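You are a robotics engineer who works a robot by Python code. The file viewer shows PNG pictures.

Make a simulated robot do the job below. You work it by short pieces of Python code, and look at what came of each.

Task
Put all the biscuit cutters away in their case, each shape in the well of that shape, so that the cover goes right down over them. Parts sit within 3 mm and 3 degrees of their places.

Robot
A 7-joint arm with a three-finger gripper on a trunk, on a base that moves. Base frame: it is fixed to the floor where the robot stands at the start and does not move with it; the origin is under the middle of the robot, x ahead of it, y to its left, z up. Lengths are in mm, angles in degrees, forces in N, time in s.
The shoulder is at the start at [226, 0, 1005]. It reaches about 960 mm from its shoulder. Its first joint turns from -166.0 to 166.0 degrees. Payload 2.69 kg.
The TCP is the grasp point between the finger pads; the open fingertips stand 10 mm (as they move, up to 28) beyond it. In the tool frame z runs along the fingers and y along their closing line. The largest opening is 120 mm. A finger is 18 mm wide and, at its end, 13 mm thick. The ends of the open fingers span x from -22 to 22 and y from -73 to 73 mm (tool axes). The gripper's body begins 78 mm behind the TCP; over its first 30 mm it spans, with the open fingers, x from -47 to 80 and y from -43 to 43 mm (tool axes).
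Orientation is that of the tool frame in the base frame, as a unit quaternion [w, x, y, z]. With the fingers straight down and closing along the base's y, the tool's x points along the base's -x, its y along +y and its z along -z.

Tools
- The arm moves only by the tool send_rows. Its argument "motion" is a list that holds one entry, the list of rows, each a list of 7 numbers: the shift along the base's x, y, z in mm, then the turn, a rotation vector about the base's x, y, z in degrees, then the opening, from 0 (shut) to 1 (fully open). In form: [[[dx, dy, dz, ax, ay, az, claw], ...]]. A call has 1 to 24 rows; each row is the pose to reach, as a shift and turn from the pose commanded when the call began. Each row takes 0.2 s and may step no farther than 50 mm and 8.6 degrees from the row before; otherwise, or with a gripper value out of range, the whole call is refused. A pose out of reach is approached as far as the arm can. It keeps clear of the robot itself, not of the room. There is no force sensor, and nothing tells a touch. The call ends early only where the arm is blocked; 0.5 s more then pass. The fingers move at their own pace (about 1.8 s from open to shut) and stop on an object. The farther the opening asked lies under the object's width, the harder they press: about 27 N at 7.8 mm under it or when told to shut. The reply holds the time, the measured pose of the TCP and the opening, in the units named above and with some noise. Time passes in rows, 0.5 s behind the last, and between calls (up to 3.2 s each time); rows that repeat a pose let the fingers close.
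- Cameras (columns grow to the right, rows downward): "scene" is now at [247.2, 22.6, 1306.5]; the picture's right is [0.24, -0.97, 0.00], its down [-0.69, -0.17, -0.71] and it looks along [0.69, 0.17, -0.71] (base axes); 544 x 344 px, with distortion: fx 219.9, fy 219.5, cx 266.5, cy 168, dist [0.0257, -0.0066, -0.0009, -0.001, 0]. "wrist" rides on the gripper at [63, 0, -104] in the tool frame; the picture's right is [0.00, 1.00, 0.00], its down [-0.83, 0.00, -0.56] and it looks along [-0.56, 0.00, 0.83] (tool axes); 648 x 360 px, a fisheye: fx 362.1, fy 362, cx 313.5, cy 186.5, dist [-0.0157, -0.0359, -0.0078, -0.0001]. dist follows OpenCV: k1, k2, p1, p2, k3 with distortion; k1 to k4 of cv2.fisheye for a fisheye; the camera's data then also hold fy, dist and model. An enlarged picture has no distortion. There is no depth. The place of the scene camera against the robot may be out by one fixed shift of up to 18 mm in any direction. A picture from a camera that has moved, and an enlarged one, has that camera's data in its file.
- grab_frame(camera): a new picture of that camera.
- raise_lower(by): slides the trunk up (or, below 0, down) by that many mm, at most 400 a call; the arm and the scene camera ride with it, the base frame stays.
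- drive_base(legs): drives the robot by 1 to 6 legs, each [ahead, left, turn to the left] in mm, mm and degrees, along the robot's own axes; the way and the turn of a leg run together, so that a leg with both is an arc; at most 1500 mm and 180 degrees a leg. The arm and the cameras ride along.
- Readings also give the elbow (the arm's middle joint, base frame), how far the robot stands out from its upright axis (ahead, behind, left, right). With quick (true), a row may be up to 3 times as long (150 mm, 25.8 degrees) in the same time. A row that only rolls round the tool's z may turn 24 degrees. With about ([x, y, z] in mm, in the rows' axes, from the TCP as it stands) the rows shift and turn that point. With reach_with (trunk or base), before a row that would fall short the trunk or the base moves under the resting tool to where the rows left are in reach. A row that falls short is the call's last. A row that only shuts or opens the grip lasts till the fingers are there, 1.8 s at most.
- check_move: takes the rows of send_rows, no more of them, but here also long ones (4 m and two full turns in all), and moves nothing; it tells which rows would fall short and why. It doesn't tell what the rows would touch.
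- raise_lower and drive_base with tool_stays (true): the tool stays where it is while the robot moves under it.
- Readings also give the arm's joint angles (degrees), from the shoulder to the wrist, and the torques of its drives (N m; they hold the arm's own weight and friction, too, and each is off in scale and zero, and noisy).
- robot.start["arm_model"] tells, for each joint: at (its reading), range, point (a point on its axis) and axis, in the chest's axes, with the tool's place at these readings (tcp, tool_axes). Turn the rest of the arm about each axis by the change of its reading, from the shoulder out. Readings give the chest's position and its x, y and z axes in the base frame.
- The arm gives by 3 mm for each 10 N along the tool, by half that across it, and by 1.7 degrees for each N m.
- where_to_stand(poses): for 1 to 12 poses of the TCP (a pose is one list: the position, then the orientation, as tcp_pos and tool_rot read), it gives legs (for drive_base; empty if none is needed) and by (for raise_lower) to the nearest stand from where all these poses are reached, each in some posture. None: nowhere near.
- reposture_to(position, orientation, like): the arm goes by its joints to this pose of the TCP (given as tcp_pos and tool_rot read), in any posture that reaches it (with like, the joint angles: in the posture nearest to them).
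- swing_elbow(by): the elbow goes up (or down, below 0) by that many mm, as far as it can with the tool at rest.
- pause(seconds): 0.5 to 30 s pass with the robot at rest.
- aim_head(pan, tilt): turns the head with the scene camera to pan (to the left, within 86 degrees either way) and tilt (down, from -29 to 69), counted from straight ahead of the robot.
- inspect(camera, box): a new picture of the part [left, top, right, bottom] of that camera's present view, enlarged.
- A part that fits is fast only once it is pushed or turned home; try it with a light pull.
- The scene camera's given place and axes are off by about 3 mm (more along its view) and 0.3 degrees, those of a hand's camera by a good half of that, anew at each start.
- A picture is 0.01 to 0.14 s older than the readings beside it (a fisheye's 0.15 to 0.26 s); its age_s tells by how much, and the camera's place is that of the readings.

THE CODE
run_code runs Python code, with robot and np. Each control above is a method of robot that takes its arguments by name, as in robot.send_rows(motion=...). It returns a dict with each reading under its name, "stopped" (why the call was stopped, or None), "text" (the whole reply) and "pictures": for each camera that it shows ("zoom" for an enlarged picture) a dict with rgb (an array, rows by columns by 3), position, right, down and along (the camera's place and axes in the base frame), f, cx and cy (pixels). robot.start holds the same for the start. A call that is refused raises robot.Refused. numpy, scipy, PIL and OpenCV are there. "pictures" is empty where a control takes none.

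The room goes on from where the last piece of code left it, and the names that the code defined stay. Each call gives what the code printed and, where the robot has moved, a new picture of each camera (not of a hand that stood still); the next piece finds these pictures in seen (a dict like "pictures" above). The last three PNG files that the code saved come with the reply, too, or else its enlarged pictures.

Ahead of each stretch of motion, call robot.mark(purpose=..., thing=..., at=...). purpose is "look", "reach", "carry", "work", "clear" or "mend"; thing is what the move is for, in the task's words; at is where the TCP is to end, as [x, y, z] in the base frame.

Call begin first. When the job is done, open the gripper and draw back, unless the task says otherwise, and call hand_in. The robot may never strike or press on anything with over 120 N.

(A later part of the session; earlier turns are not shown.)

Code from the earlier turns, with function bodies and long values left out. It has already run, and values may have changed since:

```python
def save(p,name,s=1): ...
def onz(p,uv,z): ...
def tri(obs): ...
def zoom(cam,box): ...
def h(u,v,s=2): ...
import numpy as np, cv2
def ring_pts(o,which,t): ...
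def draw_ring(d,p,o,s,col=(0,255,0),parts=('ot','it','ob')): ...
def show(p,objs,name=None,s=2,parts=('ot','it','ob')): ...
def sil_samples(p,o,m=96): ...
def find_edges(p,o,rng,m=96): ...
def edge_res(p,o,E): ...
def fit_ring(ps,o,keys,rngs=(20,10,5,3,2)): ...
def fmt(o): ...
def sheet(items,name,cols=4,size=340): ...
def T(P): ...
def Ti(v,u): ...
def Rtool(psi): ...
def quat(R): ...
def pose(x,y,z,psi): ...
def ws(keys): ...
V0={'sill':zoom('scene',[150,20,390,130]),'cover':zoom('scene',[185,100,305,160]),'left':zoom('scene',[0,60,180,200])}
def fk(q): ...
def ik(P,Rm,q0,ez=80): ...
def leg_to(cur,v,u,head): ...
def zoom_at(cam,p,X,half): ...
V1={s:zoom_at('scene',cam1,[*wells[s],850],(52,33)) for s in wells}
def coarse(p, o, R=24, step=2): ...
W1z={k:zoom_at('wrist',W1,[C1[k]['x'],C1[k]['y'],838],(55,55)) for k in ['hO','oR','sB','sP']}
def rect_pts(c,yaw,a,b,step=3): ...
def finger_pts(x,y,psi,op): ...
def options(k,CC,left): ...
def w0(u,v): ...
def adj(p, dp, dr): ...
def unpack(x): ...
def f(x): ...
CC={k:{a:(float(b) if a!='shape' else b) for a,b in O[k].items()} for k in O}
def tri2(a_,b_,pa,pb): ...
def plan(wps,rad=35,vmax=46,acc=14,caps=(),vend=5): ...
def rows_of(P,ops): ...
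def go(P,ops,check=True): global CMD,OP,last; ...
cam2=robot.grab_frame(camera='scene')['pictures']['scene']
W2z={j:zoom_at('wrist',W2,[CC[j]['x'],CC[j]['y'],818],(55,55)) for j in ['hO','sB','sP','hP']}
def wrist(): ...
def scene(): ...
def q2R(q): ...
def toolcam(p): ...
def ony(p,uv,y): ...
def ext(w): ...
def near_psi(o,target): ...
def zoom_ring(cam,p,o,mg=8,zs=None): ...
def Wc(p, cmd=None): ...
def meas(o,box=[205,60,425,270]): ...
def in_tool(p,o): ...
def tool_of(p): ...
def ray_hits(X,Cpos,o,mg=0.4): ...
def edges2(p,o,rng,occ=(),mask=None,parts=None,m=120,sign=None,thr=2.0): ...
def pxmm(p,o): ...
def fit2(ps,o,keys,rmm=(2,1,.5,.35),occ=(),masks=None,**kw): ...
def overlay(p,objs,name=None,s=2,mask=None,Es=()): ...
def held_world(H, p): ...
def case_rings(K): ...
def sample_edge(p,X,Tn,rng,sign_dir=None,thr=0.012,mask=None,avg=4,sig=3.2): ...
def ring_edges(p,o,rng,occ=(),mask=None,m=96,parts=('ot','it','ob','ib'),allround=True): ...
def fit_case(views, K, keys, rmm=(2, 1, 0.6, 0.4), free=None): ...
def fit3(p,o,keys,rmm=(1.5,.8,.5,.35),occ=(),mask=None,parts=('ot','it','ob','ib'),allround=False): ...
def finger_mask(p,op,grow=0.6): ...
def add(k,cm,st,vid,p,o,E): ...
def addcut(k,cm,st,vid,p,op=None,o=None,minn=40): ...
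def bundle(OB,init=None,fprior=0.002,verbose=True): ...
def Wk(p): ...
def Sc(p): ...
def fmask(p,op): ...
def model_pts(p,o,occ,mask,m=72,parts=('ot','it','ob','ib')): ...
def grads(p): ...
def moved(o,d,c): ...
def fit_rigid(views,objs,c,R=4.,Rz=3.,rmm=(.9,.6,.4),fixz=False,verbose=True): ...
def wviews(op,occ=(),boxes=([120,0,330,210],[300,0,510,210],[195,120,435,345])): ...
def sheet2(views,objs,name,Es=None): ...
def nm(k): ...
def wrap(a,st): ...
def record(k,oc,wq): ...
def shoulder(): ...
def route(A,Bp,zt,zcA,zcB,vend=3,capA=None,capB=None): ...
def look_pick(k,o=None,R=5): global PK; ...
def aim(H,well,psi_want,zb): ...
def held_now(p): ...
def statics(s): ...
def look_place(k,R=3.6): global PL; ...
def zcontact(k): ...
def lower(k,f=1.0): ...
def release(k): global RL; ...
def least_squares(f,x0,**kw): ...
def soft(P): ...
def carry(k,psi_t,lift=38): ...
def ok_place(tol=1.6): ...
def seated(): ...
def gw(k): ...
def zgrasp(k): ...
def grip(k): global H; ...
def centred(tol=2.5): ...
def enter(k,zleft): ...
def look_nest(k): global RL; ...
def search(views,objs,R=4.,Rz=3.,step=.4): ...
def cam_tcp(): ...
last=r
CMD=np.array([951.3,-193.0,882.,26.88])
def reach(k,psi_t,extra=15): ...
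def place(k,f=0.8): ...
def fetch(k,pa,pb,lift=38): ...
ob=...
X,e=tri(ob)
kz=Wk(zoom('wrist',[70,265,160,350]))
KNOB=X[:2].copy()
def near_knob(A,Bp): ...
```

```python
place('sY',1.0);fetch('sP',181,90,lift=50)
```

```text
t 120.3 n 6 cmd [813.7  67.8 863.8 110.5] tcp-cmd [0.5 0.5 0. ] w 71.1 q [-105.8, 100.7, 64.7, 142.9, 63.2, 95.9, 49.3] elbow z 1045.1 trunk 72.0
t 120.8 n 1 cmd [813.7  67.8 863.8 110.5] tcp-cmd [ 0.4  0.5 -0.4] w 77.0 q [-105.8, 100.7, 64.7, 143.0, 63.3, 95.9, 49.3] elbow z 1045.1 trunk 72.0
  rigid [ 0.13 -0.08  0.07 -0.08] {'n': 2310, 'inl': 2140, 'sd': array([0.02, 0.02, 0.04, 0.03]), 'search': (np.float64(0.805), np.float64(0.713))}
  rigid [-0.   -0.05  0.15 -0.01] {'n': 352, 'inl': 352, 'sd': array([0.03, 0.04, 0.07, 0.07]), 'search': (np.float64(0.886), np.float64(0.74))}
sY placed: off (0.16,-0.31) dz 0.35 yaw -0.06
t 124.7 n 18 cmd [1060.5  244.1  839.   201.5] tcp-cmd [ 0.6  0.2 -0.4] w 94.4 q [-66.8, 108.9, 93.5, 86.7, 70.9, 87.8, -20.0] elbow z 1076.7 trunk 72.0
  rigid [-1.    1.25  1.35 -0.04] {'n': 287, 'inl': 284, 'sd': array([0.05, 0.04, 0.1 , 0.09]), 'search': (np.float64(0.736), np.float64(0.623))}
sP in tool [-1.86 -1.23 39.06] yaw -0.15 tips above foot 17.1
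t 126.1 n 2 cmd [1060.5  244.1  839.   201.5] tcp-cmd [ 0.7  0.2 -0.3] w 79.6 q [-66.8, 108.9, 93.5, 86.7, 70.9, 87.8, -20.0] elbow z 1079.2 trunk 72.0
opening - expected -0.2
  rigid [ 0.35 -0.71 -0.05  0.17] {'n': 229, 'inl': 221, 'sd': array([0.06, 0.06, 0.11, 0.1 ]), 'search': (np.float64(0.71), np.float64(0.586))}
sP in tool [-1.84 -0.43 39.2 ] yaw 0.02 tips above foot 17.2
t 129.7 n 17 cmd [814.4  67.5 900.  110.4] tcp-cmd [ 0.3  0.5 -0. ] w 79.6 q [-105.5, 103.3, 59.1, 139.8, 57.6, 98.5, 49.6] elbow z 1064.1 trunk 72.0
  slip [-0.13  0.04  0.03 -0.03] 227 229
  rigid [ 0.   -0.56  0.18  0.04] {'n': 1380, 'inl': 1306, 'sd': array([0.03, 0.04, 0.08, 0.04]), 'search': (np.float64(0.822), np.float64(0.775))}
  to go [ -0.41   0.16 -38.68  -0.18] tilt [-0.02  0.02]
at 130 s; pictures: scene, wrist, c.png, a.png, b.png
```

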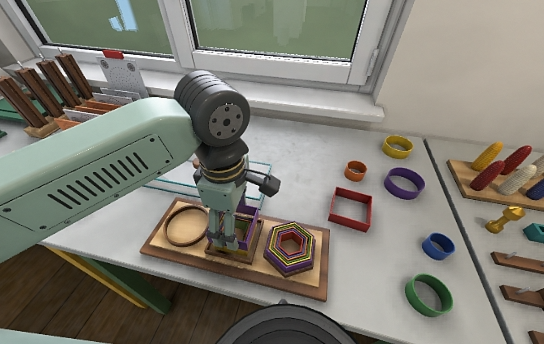

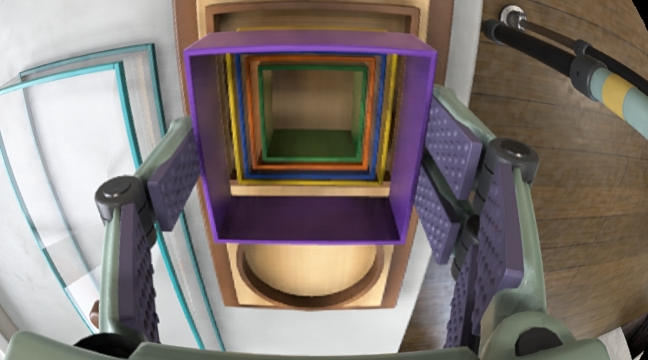

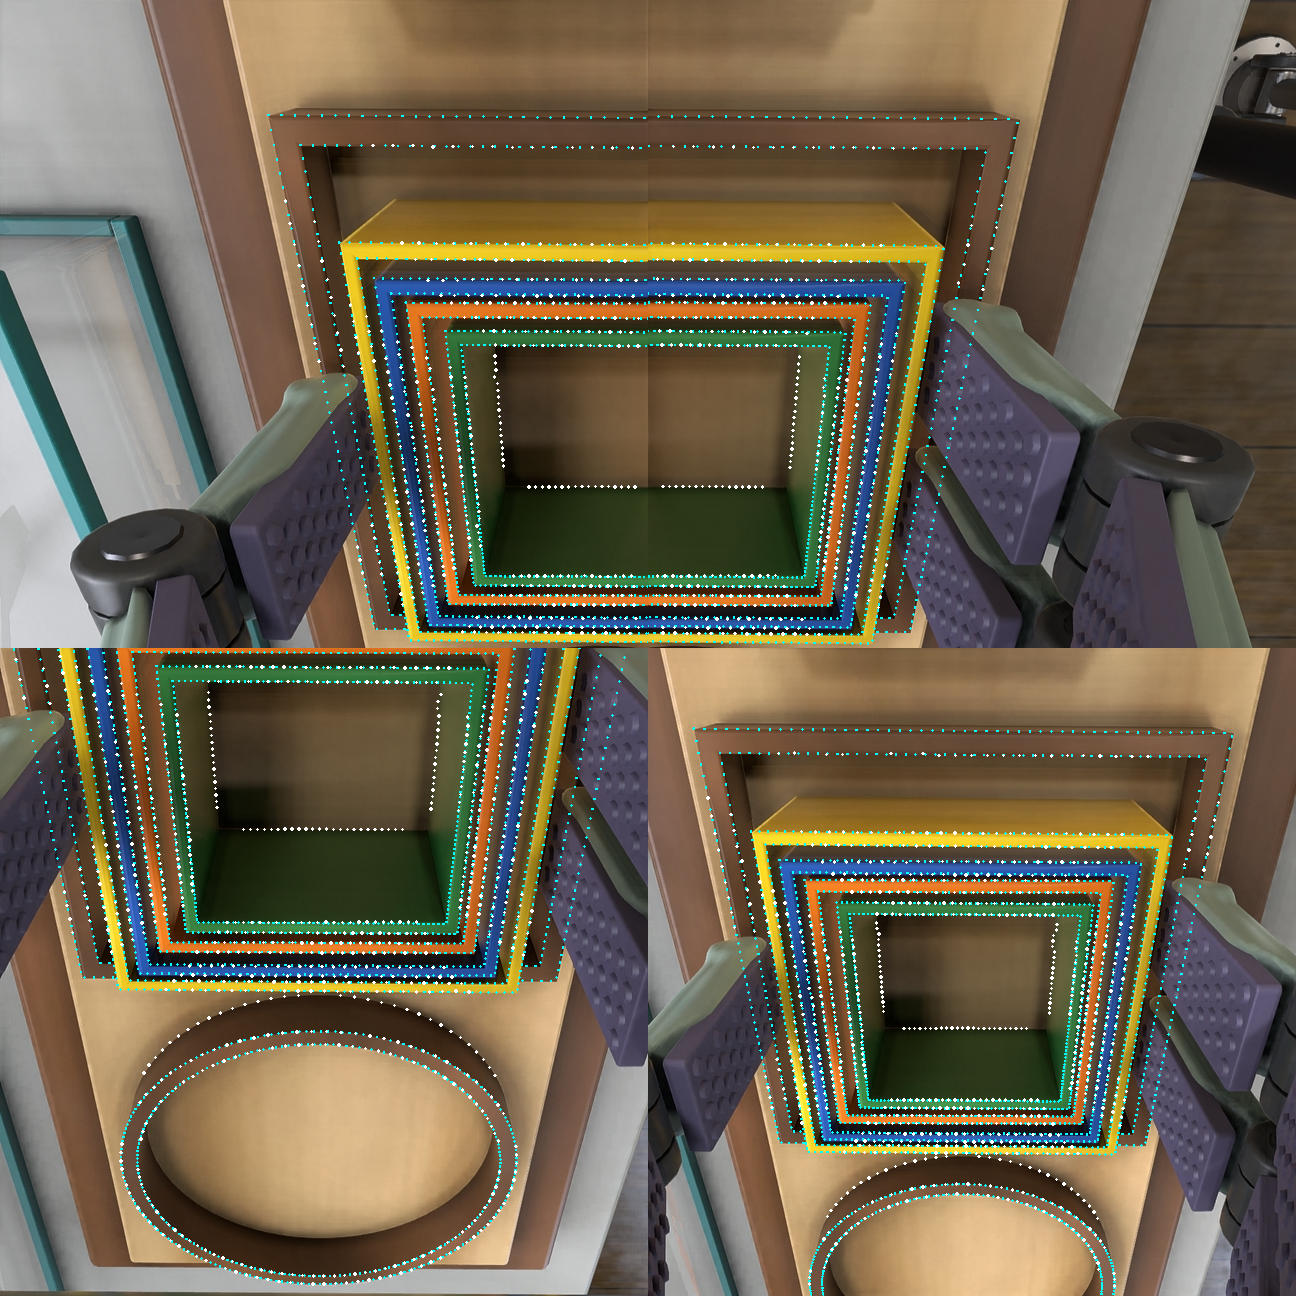

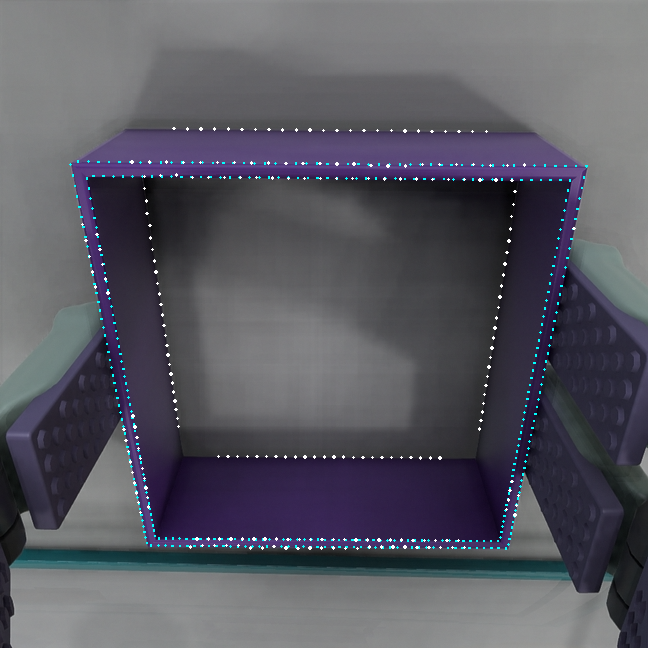

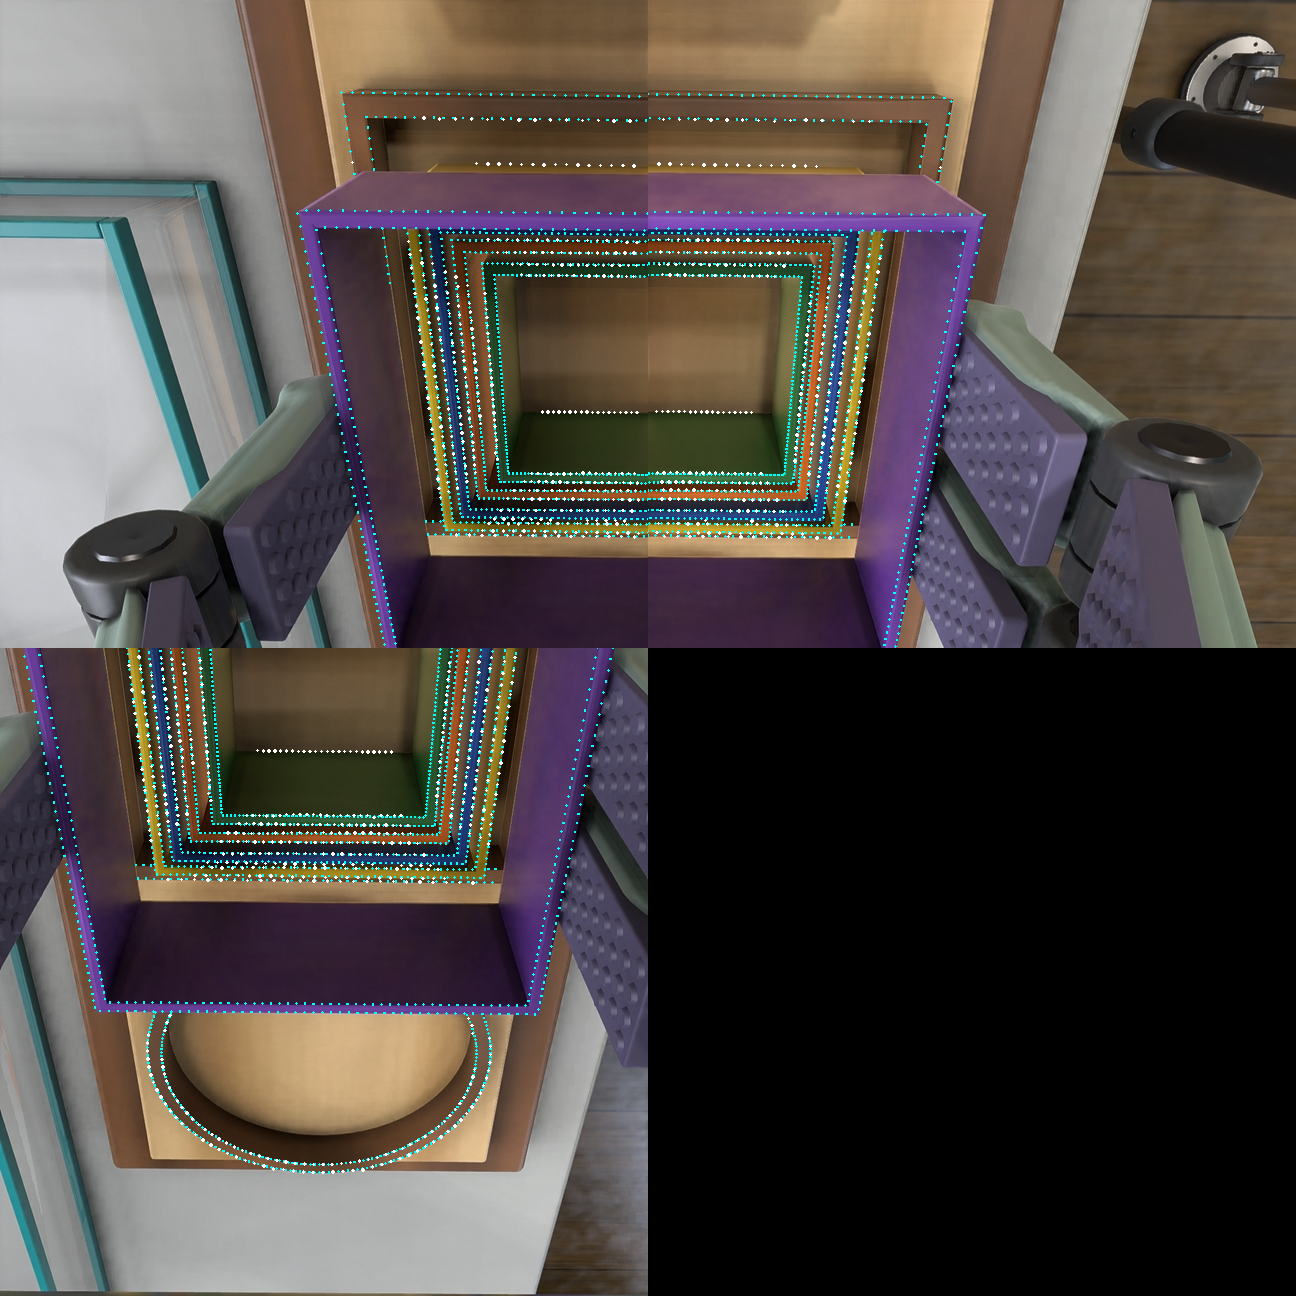

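```python
place('sP',1.0);fetch('sR',82,90,lift=42)
```

```text
t 131.3 n 6 cmd [813.9  67.6 862.4 110.2] tcp-cmd [1.2 1.4 0.3] w 79.6 q [-105.9, 101.0, 65.1, 143.1, 63.7, 95.6, 49.6] elbow z 1047.4 trunk 72.0
t 131.8 n 1 cmd [813.9  67.6 862.4 110.2] tcp-cmd [1.1 1.4 0.4] w 85.7 q [-106.2, 100.6, 65.1, 143.0, 63.5, 95.5, 49.8] elbow z 1047.7 trunk 72.0
  rigid [-0.5   0.91  0.13  0.01] {'n': 2757, 'inl': 2659, 'sd': array([0.02, 0.02, 0.04, 0.03]), 'search': (np.float64(0.803), np.float64(0.731))}
  rigid [-0.15  0.02  0.16 -0.02] {'n': 326, 'inl': 325, 'sd': array([0.04, 0.05, 0.07, 0.07]), 'search': (np.float64(0.825), np.float64(0.753))}
sP placed: off (0.37,0.23) dz 0.36 yaw -0.26
t 134.6 n 13 cmd [1033.3 -110.4  836.9  103.1] tcp-cmd [ 0.6  1.  -0. ] w 102.8 q [-49.0, 107.7, 81.1, 124.4, 70.4, 87.0, 21.1] elbow z 1081.2 trunk 72.0
  rigid [-0.26  2.    0.57 -0.  ] {'n': 240, 'inl': 240, 'sd': array([0.04, 0.07, 0.09, 0.09]), 'search': (np.float64(0.8), np.float64(0.737))}
sR in tool [-1.39  1.31 37.8 ] yaw -0.24 tips above foot 18.0
t 136.3 n 2 cmd [1033.3 -110.4  836.9  103.1] tcp-cmd [0.5 1.1 0.1] w 88.1 q [-49.0, 107.7, 81.1, 124.4, 70.4, 87.0, 21.1] elbow z 1077.6 trunk 72.0
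opening - expected -0.1
  rigid [1.52 0.59 0.78 0.24] {'n': 188, 'inl': 184, 'sd': array([0.05, 0.07, 0.12, 0.1 ]), 'search': (np.float64(0.791), np.float64(0.724))}
sR in tool [-1.5  -0.39 37.02] yaw -0.01 tips above foot 17.3
t 139.0 n 12 cmd [814.3  67.8 897.8 110.5] tcp-cmd [1.3 1.5 0.5] w 88.1 q [-105.8, 102.9, 59.9, 140.0, 58.4, 98.0, 50.0] elbow z 1063.3 trunk 72.0
  slip [ 0.09  0.02 -0.13  0.06] 181 188
  rigid [ 0.32 -0.39 -0.4  -0.04] {'n': 1728, 'inl': 1635, 'sd': array([0.02, 0.04, 0.07, 0.04]), 'search': (np.float64(0.812), np.float64(0.766))}
  to go [ -1.24  -0.08 -38.41  -0.3 ] tilt [-0.28  0.04]
at 139 s; pictures: scene, wrist, c.png, a.png, b.png
```

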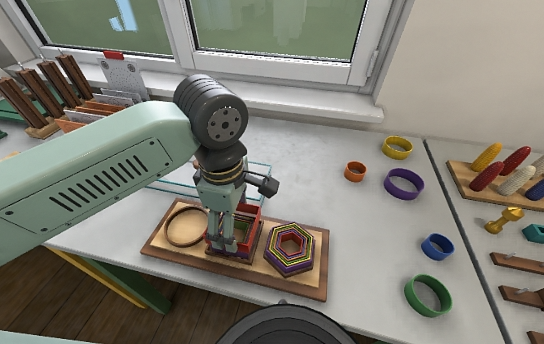

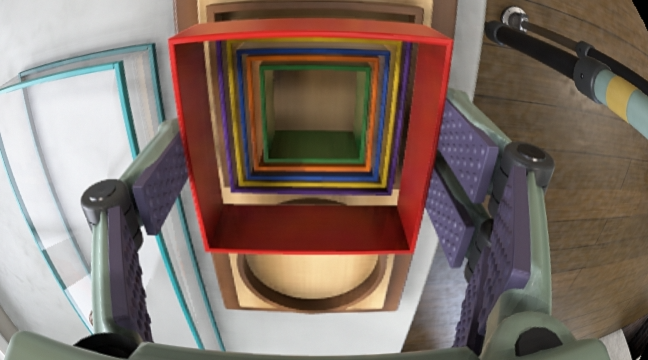

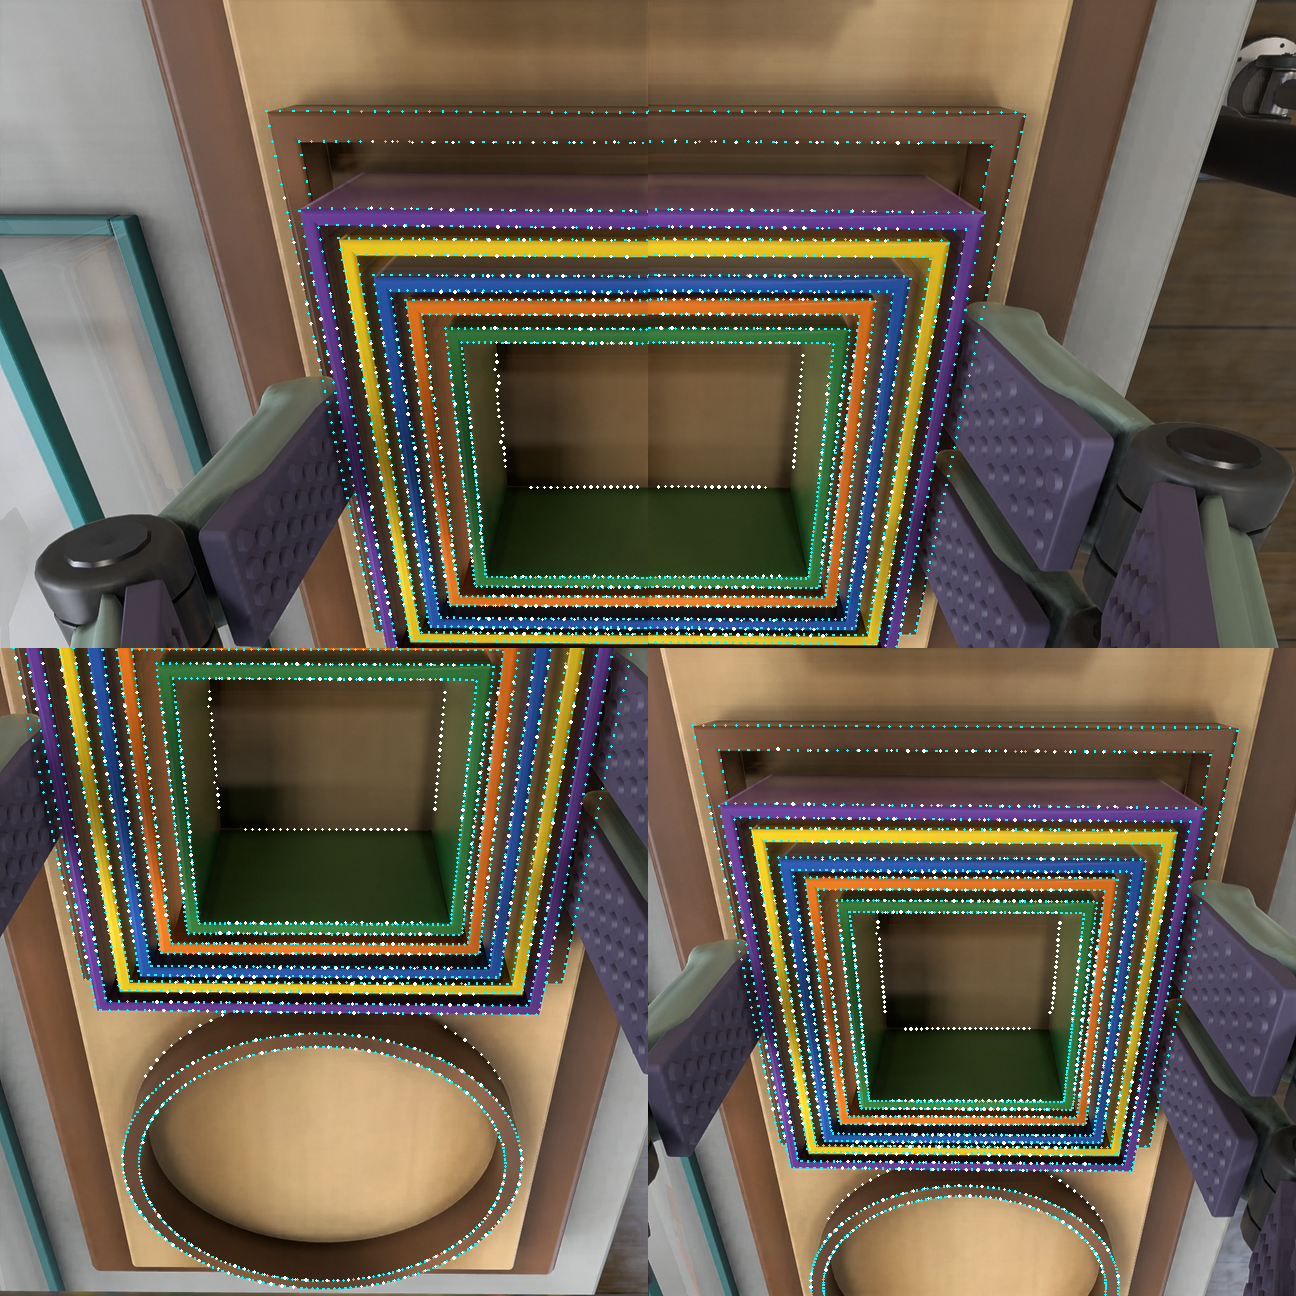

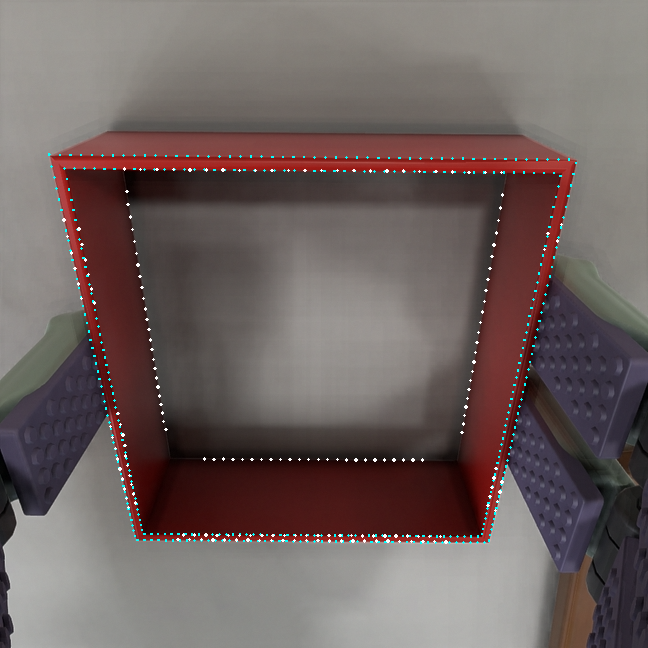

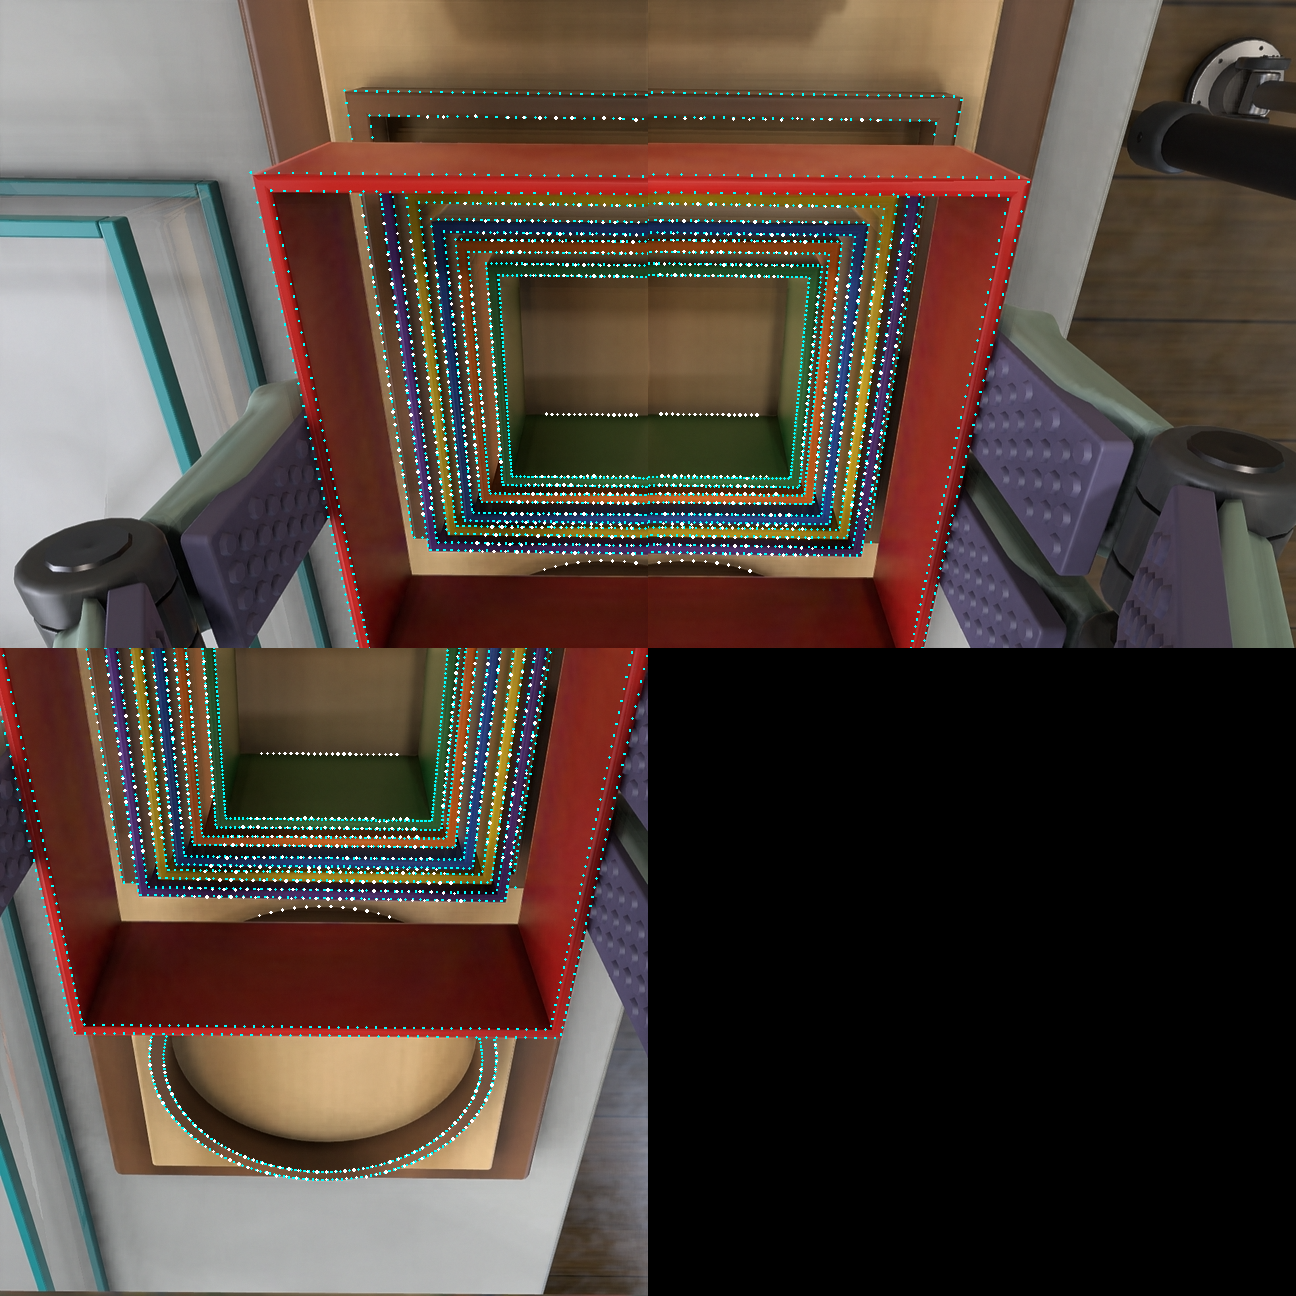

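```python
PL['e'][0]-=0.2
enter('sR',14.5)
if ok_place(1.0):
    place('sR',0.8)
```

```text
t 140.5 n 6 cmd [812.8  67.7 874.8 110.2] tcp-cmd [ 0.5  1.8 -0.3] w 88.1 q [-106.1, 101.0, 63.1, 142.2, 61.8, 96.6, 50.0] elbow z 1052.1 trunk 72.0
  torques [2.6, 12.27, -6.83, -4.83, -0.03, 0.19, -0.1]
  slip [-0.1   0.07 -0.31  0.03] 175 181
  rigid [ 1.56  0.55 -1.28 -0.03] {'n': 1914, 'inl': 1878, 'sd': array([0.02, 0.03, 0.06, 0.04]), 'search': (np.float64(0.815), np.float64(0.744))}
  to go [  0.49   0.24 -14.96   0.18] tilt [-0.26  0.02]
t 141.3 n 2 cmd [813.2  67.9 860.2 110.3] tcp-cmd [0.7 1.7 0.5] w 88.1 q [-106.1, 100.2, 65.4, 143.3, 64.0, 95.7, 49.7] elbow z 1041.9 trunk 72.0
t 141.9 n 1 cmd [813.2  67.9 860.2 110.3] tcp-cmd [0.6 1.8 0.4] w 93.9 q [-106.1, 100.3, 65.4, 143.3, 64.0, 95.6, 49.4] elbow z 1041.9 trunk 72.0
  rigid [-1.18  0.64 -0.07 -0.23] {'n': 3141, 'inl': 2989, 'sd': array([0.02, 0.03, 0.05, 0.03]), 'search': (np.float64(0.808), np.float64(0.75))}
  rigid [-0.18  0.03  0.05 -0.05] {'n': 279, 'inl': 279, 'sd': array([0.04, 0.04, 0.07, 0.07]), 'search': (np.float64(0.838), np.float64(0.809))}
sR placed: off (-0.52,-0.21) dz 0.25 yaw 0.09
at 142 s; pictures: scene, wrist, b.png, c.png
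```

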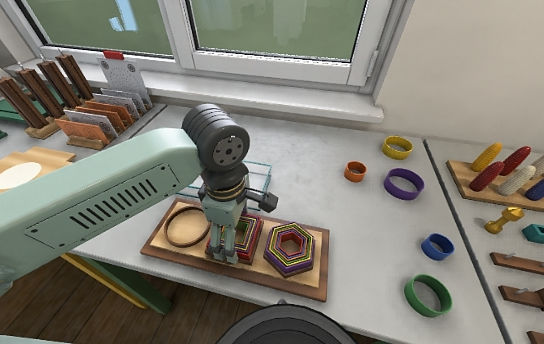

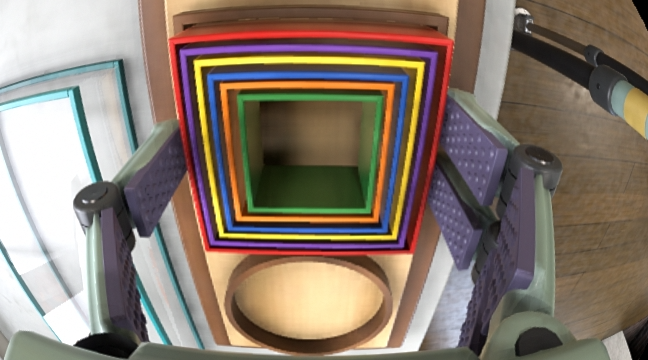

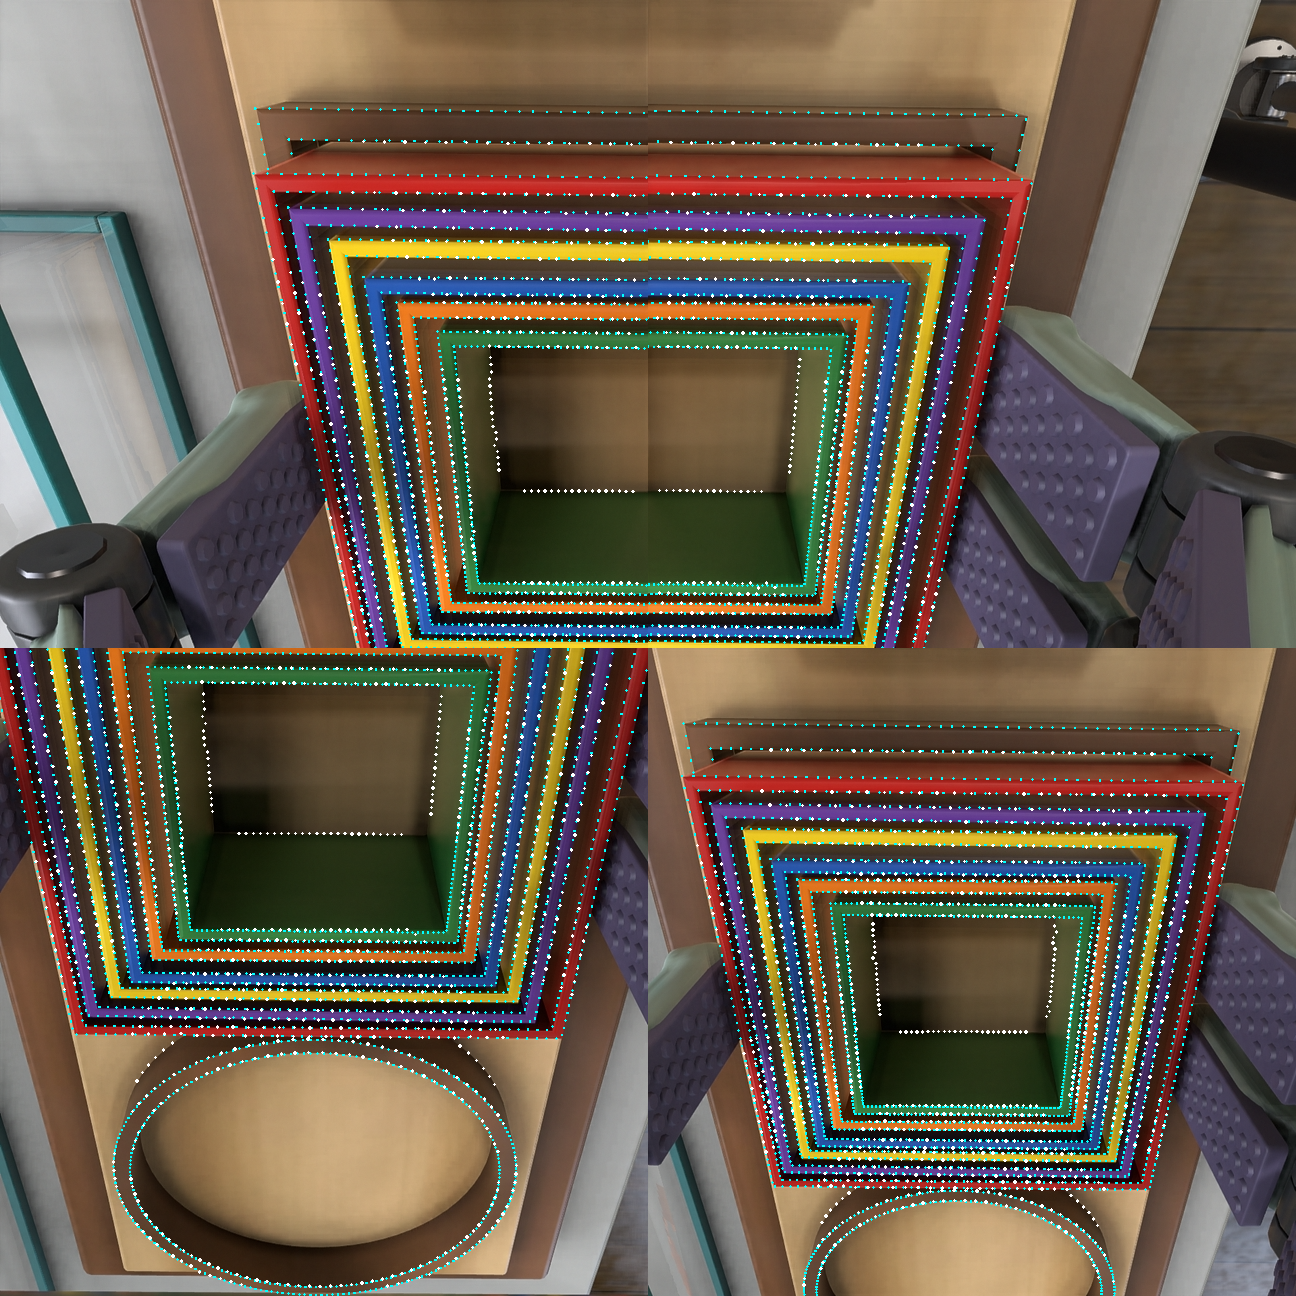

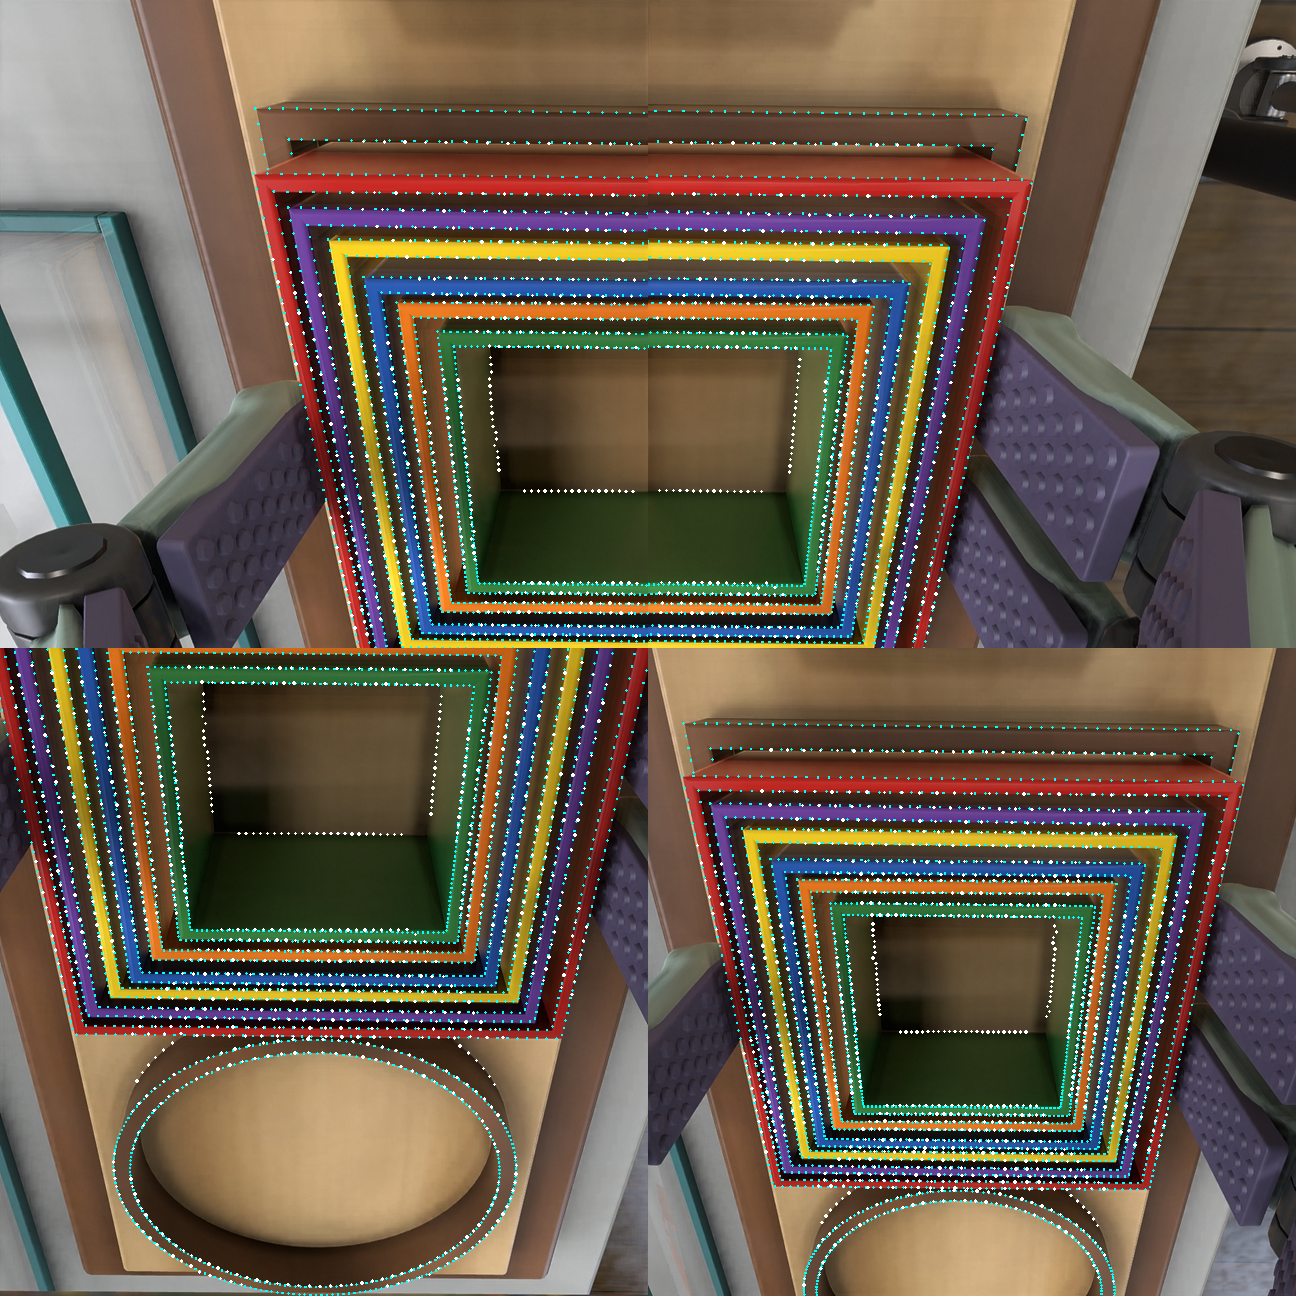

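```python
def fit_rigid(views,objs,c,R=4.,Rz=3.,rmm=(.9,.6,.4),fixz=False,verbose=True):
    c=np.array(c,float);d=np.zeros(4);wy=3. if objs[0]['shape']=='o' else 0.
    if R:
        s_=search(views,objs,R,0 if fixz else Rz);d[:3]=s_[0]
    for p,_,_ in views: sample_edge(p,np.zeros((1,3)),np.ones((1,3)),2)
    for rg in rmm:
        cur=[moved(o,d,c) for o in objs];Es=[]
        for vi,(p,mk,occ) in enumerate(views):
            for i,o in enumerate(cur):
                if (np.array([o['x'],o['y'],o['z0']])-p['position'])@p['along']<30: continue
                sc=pxmm(p,o);E=ring_edges(p,o,max(1.5,rg*sc),list(occ)+[q for q in cur if q is not o],mk,parts=o.get('parts',('ot','it','ob','ib')));Es.append((vi,i,E,sc))
        d0=d.copy()
        def f(x): return np.concatenate([edge_res(views[vi][0],moved(objs[i],x,c),E)/sc*objs[i].get('wt',1) for vi,i,E,sc in Es]+[(x-d0)*.03,[x[2]*(30 if fixz else 0),x[3]*wy]])
        sol=least_squares(f,d0,loss='cauchy',f_scale=max(.1,rg/4));d=sol.x
    rr=sol.fun[:-6];fit_rigid.Es=Es;sd=np.sqrt(np.diag(np.linalg.inv(sol.jac.T@sol.jac)))*.3
    fit_rigid.q=dict(n=len(rr),inl=int((np.abs(rr)<.25).sum()),sd=sd.round(2),search=tuple(map(float,s_[1:3])) if R else None)
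    if verbose: print('  rigid',d.round(2),fit_rigid.q)
    return d,[moved(o,d,c) for o in objs]
_centred=centred
def centred(tol=2.8): return _centred(tol)
fetch('oB',90,90)
```

```text
t 145.5 n 17 cmd [1042.9 -295.5  843.6  110.8] tcp-cmd [0.8 0.8 1. ] w 61.3 q [-18.8, 107.5, 82.4, 116.9, 71.2, 88.5, -9.6] elbow z 1078.2 trunk 72.0
  rigid [-0.2   0.76 -0.5   0.  ] {'n': 236, 'inl': 232, 'sd': array([0.05, 0.09, 0.16, 0.1 ]), 'search': (0.737, 0.507)}
oB in tool [-2.53  0.89 45.  ] yaw 0.0 tips above foot 17.6
t 146.9 n 2 cmd [1042.9 -295.5  843.6  110.8] tcp-cmd [0.9 0.9 1. ] w 45.5 q [-18.8, 107.5, 82.4, 116.9, 71.2, 88.5, -9.6] elbow z 1079.7 trunk 72.0
opening - expected -1.0
  rigid [0.94 0.04 0.92 0.  ] {'n': 199, 'inl': 198, 'sd': array([0.07, 0.11, 0.19, 0.1 ]), 'search': (0.708, 0.553)}
oB in tool [-2.19  0.14 44.07] yaw 0.0 tips above foot 16.7
t 151.1 n 19 cmd [775.1 174.3 887.4 110.8] tcp-cmd [0.4 0.7 0.3] w 45.5 q [-115.5, 102.8, 67.9, 129.0, 65.9, 98.3, 71.7] elbow z 1057.1 trunk 72.0
  slip [ 0.05 -0.01  0.01 -0.  ] 200 200
  rigid [ 0.07  2.09 -0.17  0.  ] {'n': 62, 'inl': 62, 'sd': array([0.06, 0.06, 0.24, 0.1 ]), 'search': (0.717, 0.464)}
  to go [ -1.13  -0.08 -20.7    0.  ] tilt [-0.   -0.04]
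at 151 s; pictures: scene, wrist, a.png, b.png
```

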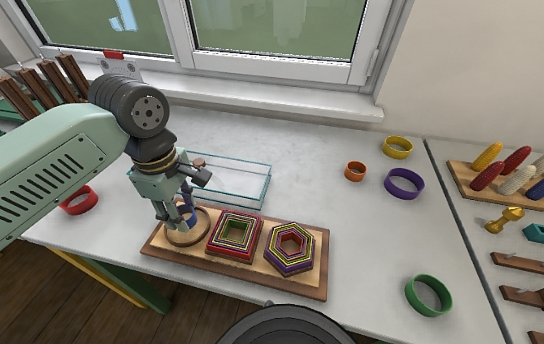

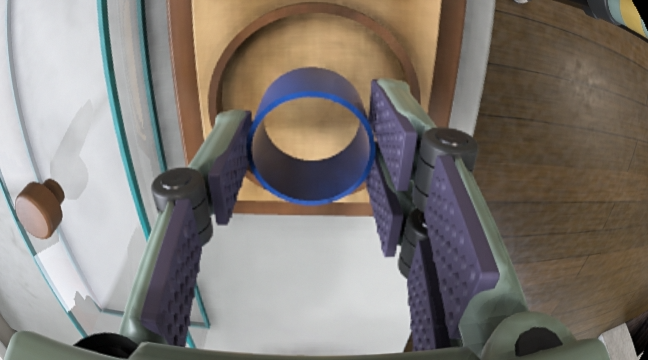

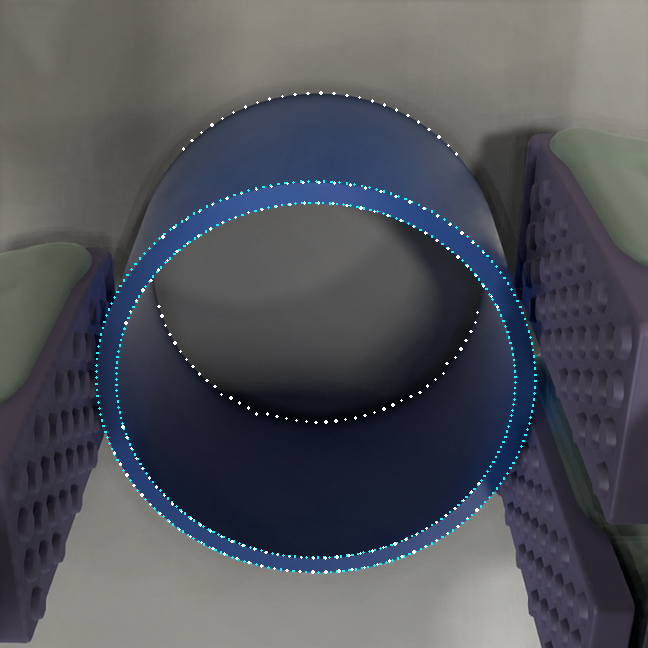

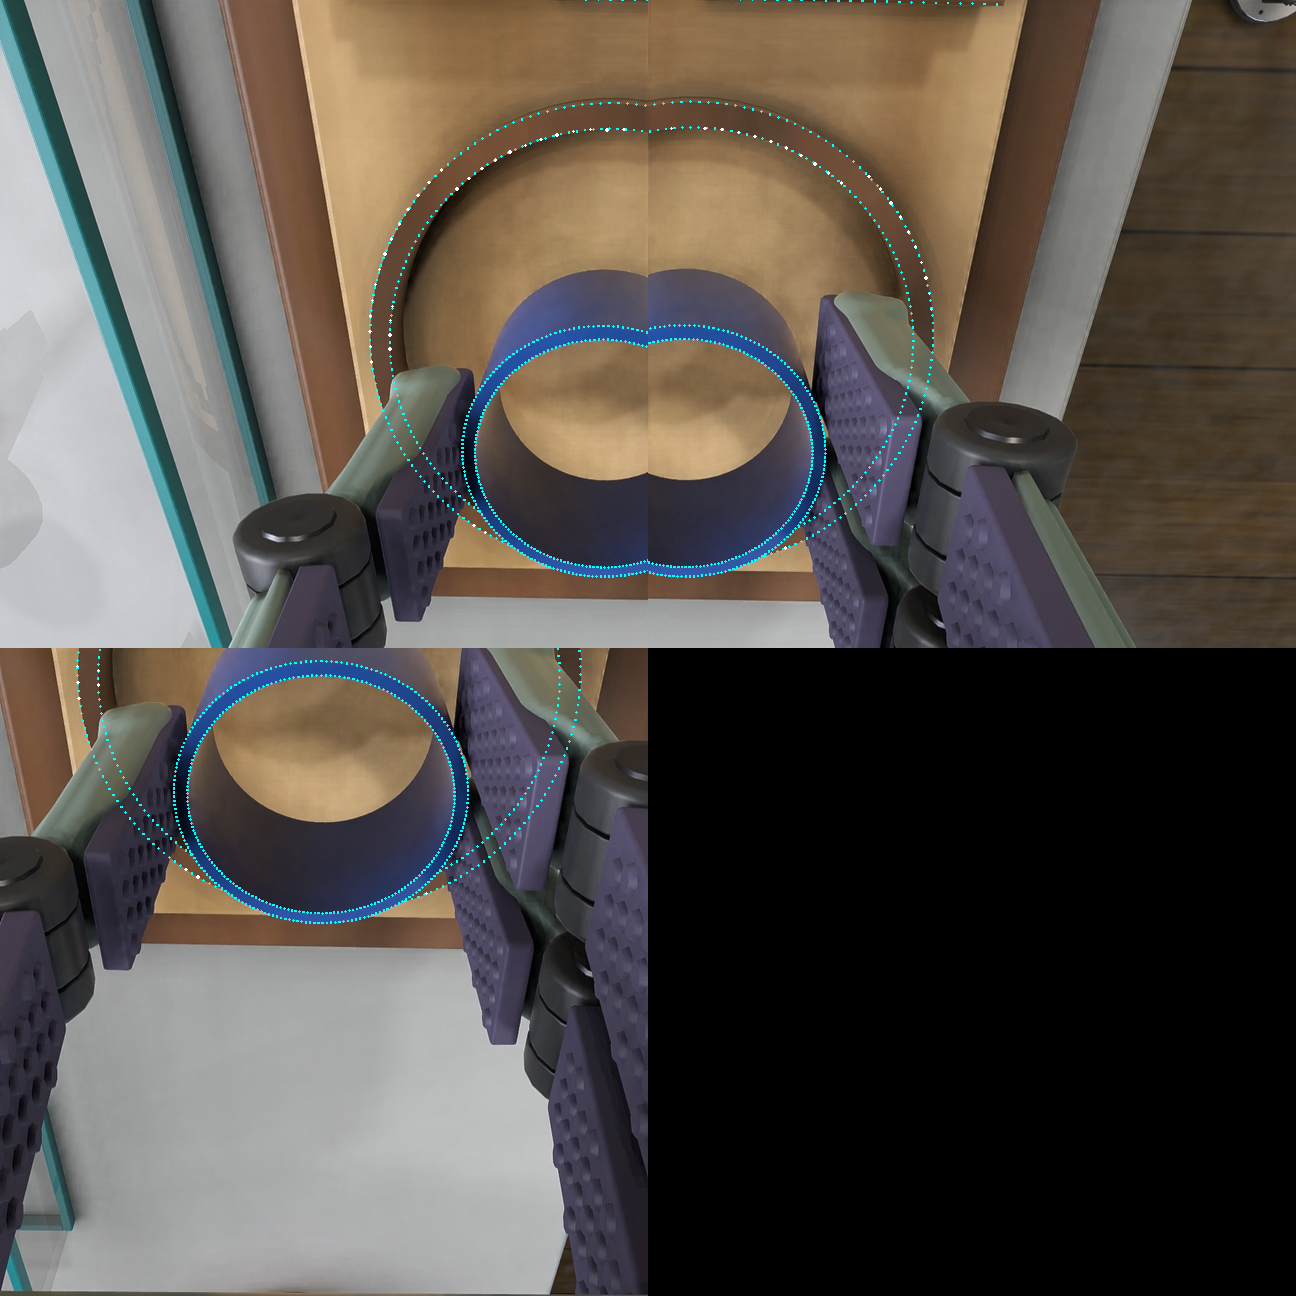

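```python
CV=[]
def cover_shots(boxes=([0,0,230,230],[0,130,230,360],[5,165,85,250])):
    for b_ in boxes: CV.append((Wk(zoom('wrist',b_)),last['gripper_width'],CMD.copy()))
cover_shots()
for j in ['oO','oG','oR','oY','oP']: CC[j]['x']-=0.4;CC[j]['y']+=1.4
def ok_place(tol=1.8): return np.hypot(*PL['e'][:2])<tol and abs(PL['e'][3])<1.5 and PL['q']['inl']>0.75*PL['q']['n'] and PL['q']['n']>50 and np.abs(PL['slip']).max()<0.8
place('oB',1.0);cover_shots(([0,0,230,230],[0,130,230,360],[0,170,100,290]));fetch('oO',90,90)
```

```text
t 152.0 n 3 cmd [774.  174.2 867.3 110.8] tcp-cmd [ 1.5  0.8 -0.3] w 45.5 q [-115.9, 101.2, 70.4, 130.6, 68.5, 96.9, 71.6] elbow z 1046.4 trunk 72.0
t 152.6 n 1 cmd [774.  174.2 867.3 110.8] tcp-cmd [ 1.6  0.8 -0.2] w 51.9 q [-115.9, 101.2, 70.4, 130.6, 68.5, 96.9, 71.6] elbow z 1046.4 trunk 72.0
  rigid [ 0.23 -0.02  1.75 -0.  ] {'n': 248, 'inl': 247, 'sd': array([0.04, 0.04, 0.07, 0.1 ]), 'search': (0.748, 0.596)}
  rigid [ 0.03  0.04 -0.56 -0.  ] {'n': 489, 'inl': 486, 'sd': array([0.03, 0.05, 0.1 , 0.1 ]), 'search': (0.834, 0.562)}
oB placed: off (-0.11,0.52) dz -0.36 yaw 0.00
t 156.1 n 17 cmd [1166.8  -76.8  843.   110.8] tcp-cmd [ 1.   0.6 -0.2] w 69.6 q [-36.2, 107.3, 88.7, 96.8, 72.7, 89.1, 28.9] elbow z 1072.2 trunk 72.0
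  rigid [-0.48 -1.79 -1.15 -0.  ] {'n': 235, 'inl': 233, 'sd': array([0.06, 0.08, 0.16, 0.1 ]), 'search': (0.719, 0.582)}
oO in tool [-0.27  2.03 44.93] yaw 0.0 tips above foot 18.4
t 157.5 n 2 cmd [1166.8  -76.8  843.   110.8] tcp-cmd [ 0.9  0.7 -0.1] w 53.7 q [-36.3, 107.4, 88.7, 96.8, 72.7, 89.1, 28.9] elbow z 1072.2 trunk 72.0
opening - expected -1.1
  rigid [ 2.22  0.61  1.92 -0.  ] {'n': 194, 'inl': 194, 'sd': array([0.07, 0.09, 0.18, 0.1 ]), 'search': (0.707, 0.558)}
oO in tool [ 0.07 -0.21 43.13] yaw 0.0 tips above foot 16.6
t 160.8 n 16 cmd [774.  176.3 903.9 110.8] tcp-cmd [-0.3  1.8 -0.3] w 53.7 q [-115.2, 102.8, 65.9, 127.6, 64.7, 100.3, 72.0] elbow z 1059.3 trunk 72.0
  slip [-0.01  0.    0.01 -0.  ] 189 195
  rigid [-0.86  0.69 -2.95  0.  ] {'n': 409, 'inl': 387, 'sd': array([0.04, 0.07, 0.16, 0.1 ]), 'search': (0.763, 0.636)}
  to go [-1.180e+00 -1.000e-02 -4.069e+01  0.000e+00] tilt [0.13 0.04]
at 161 s; pictures: scene, wrist, c.png, a.png, b.png
```

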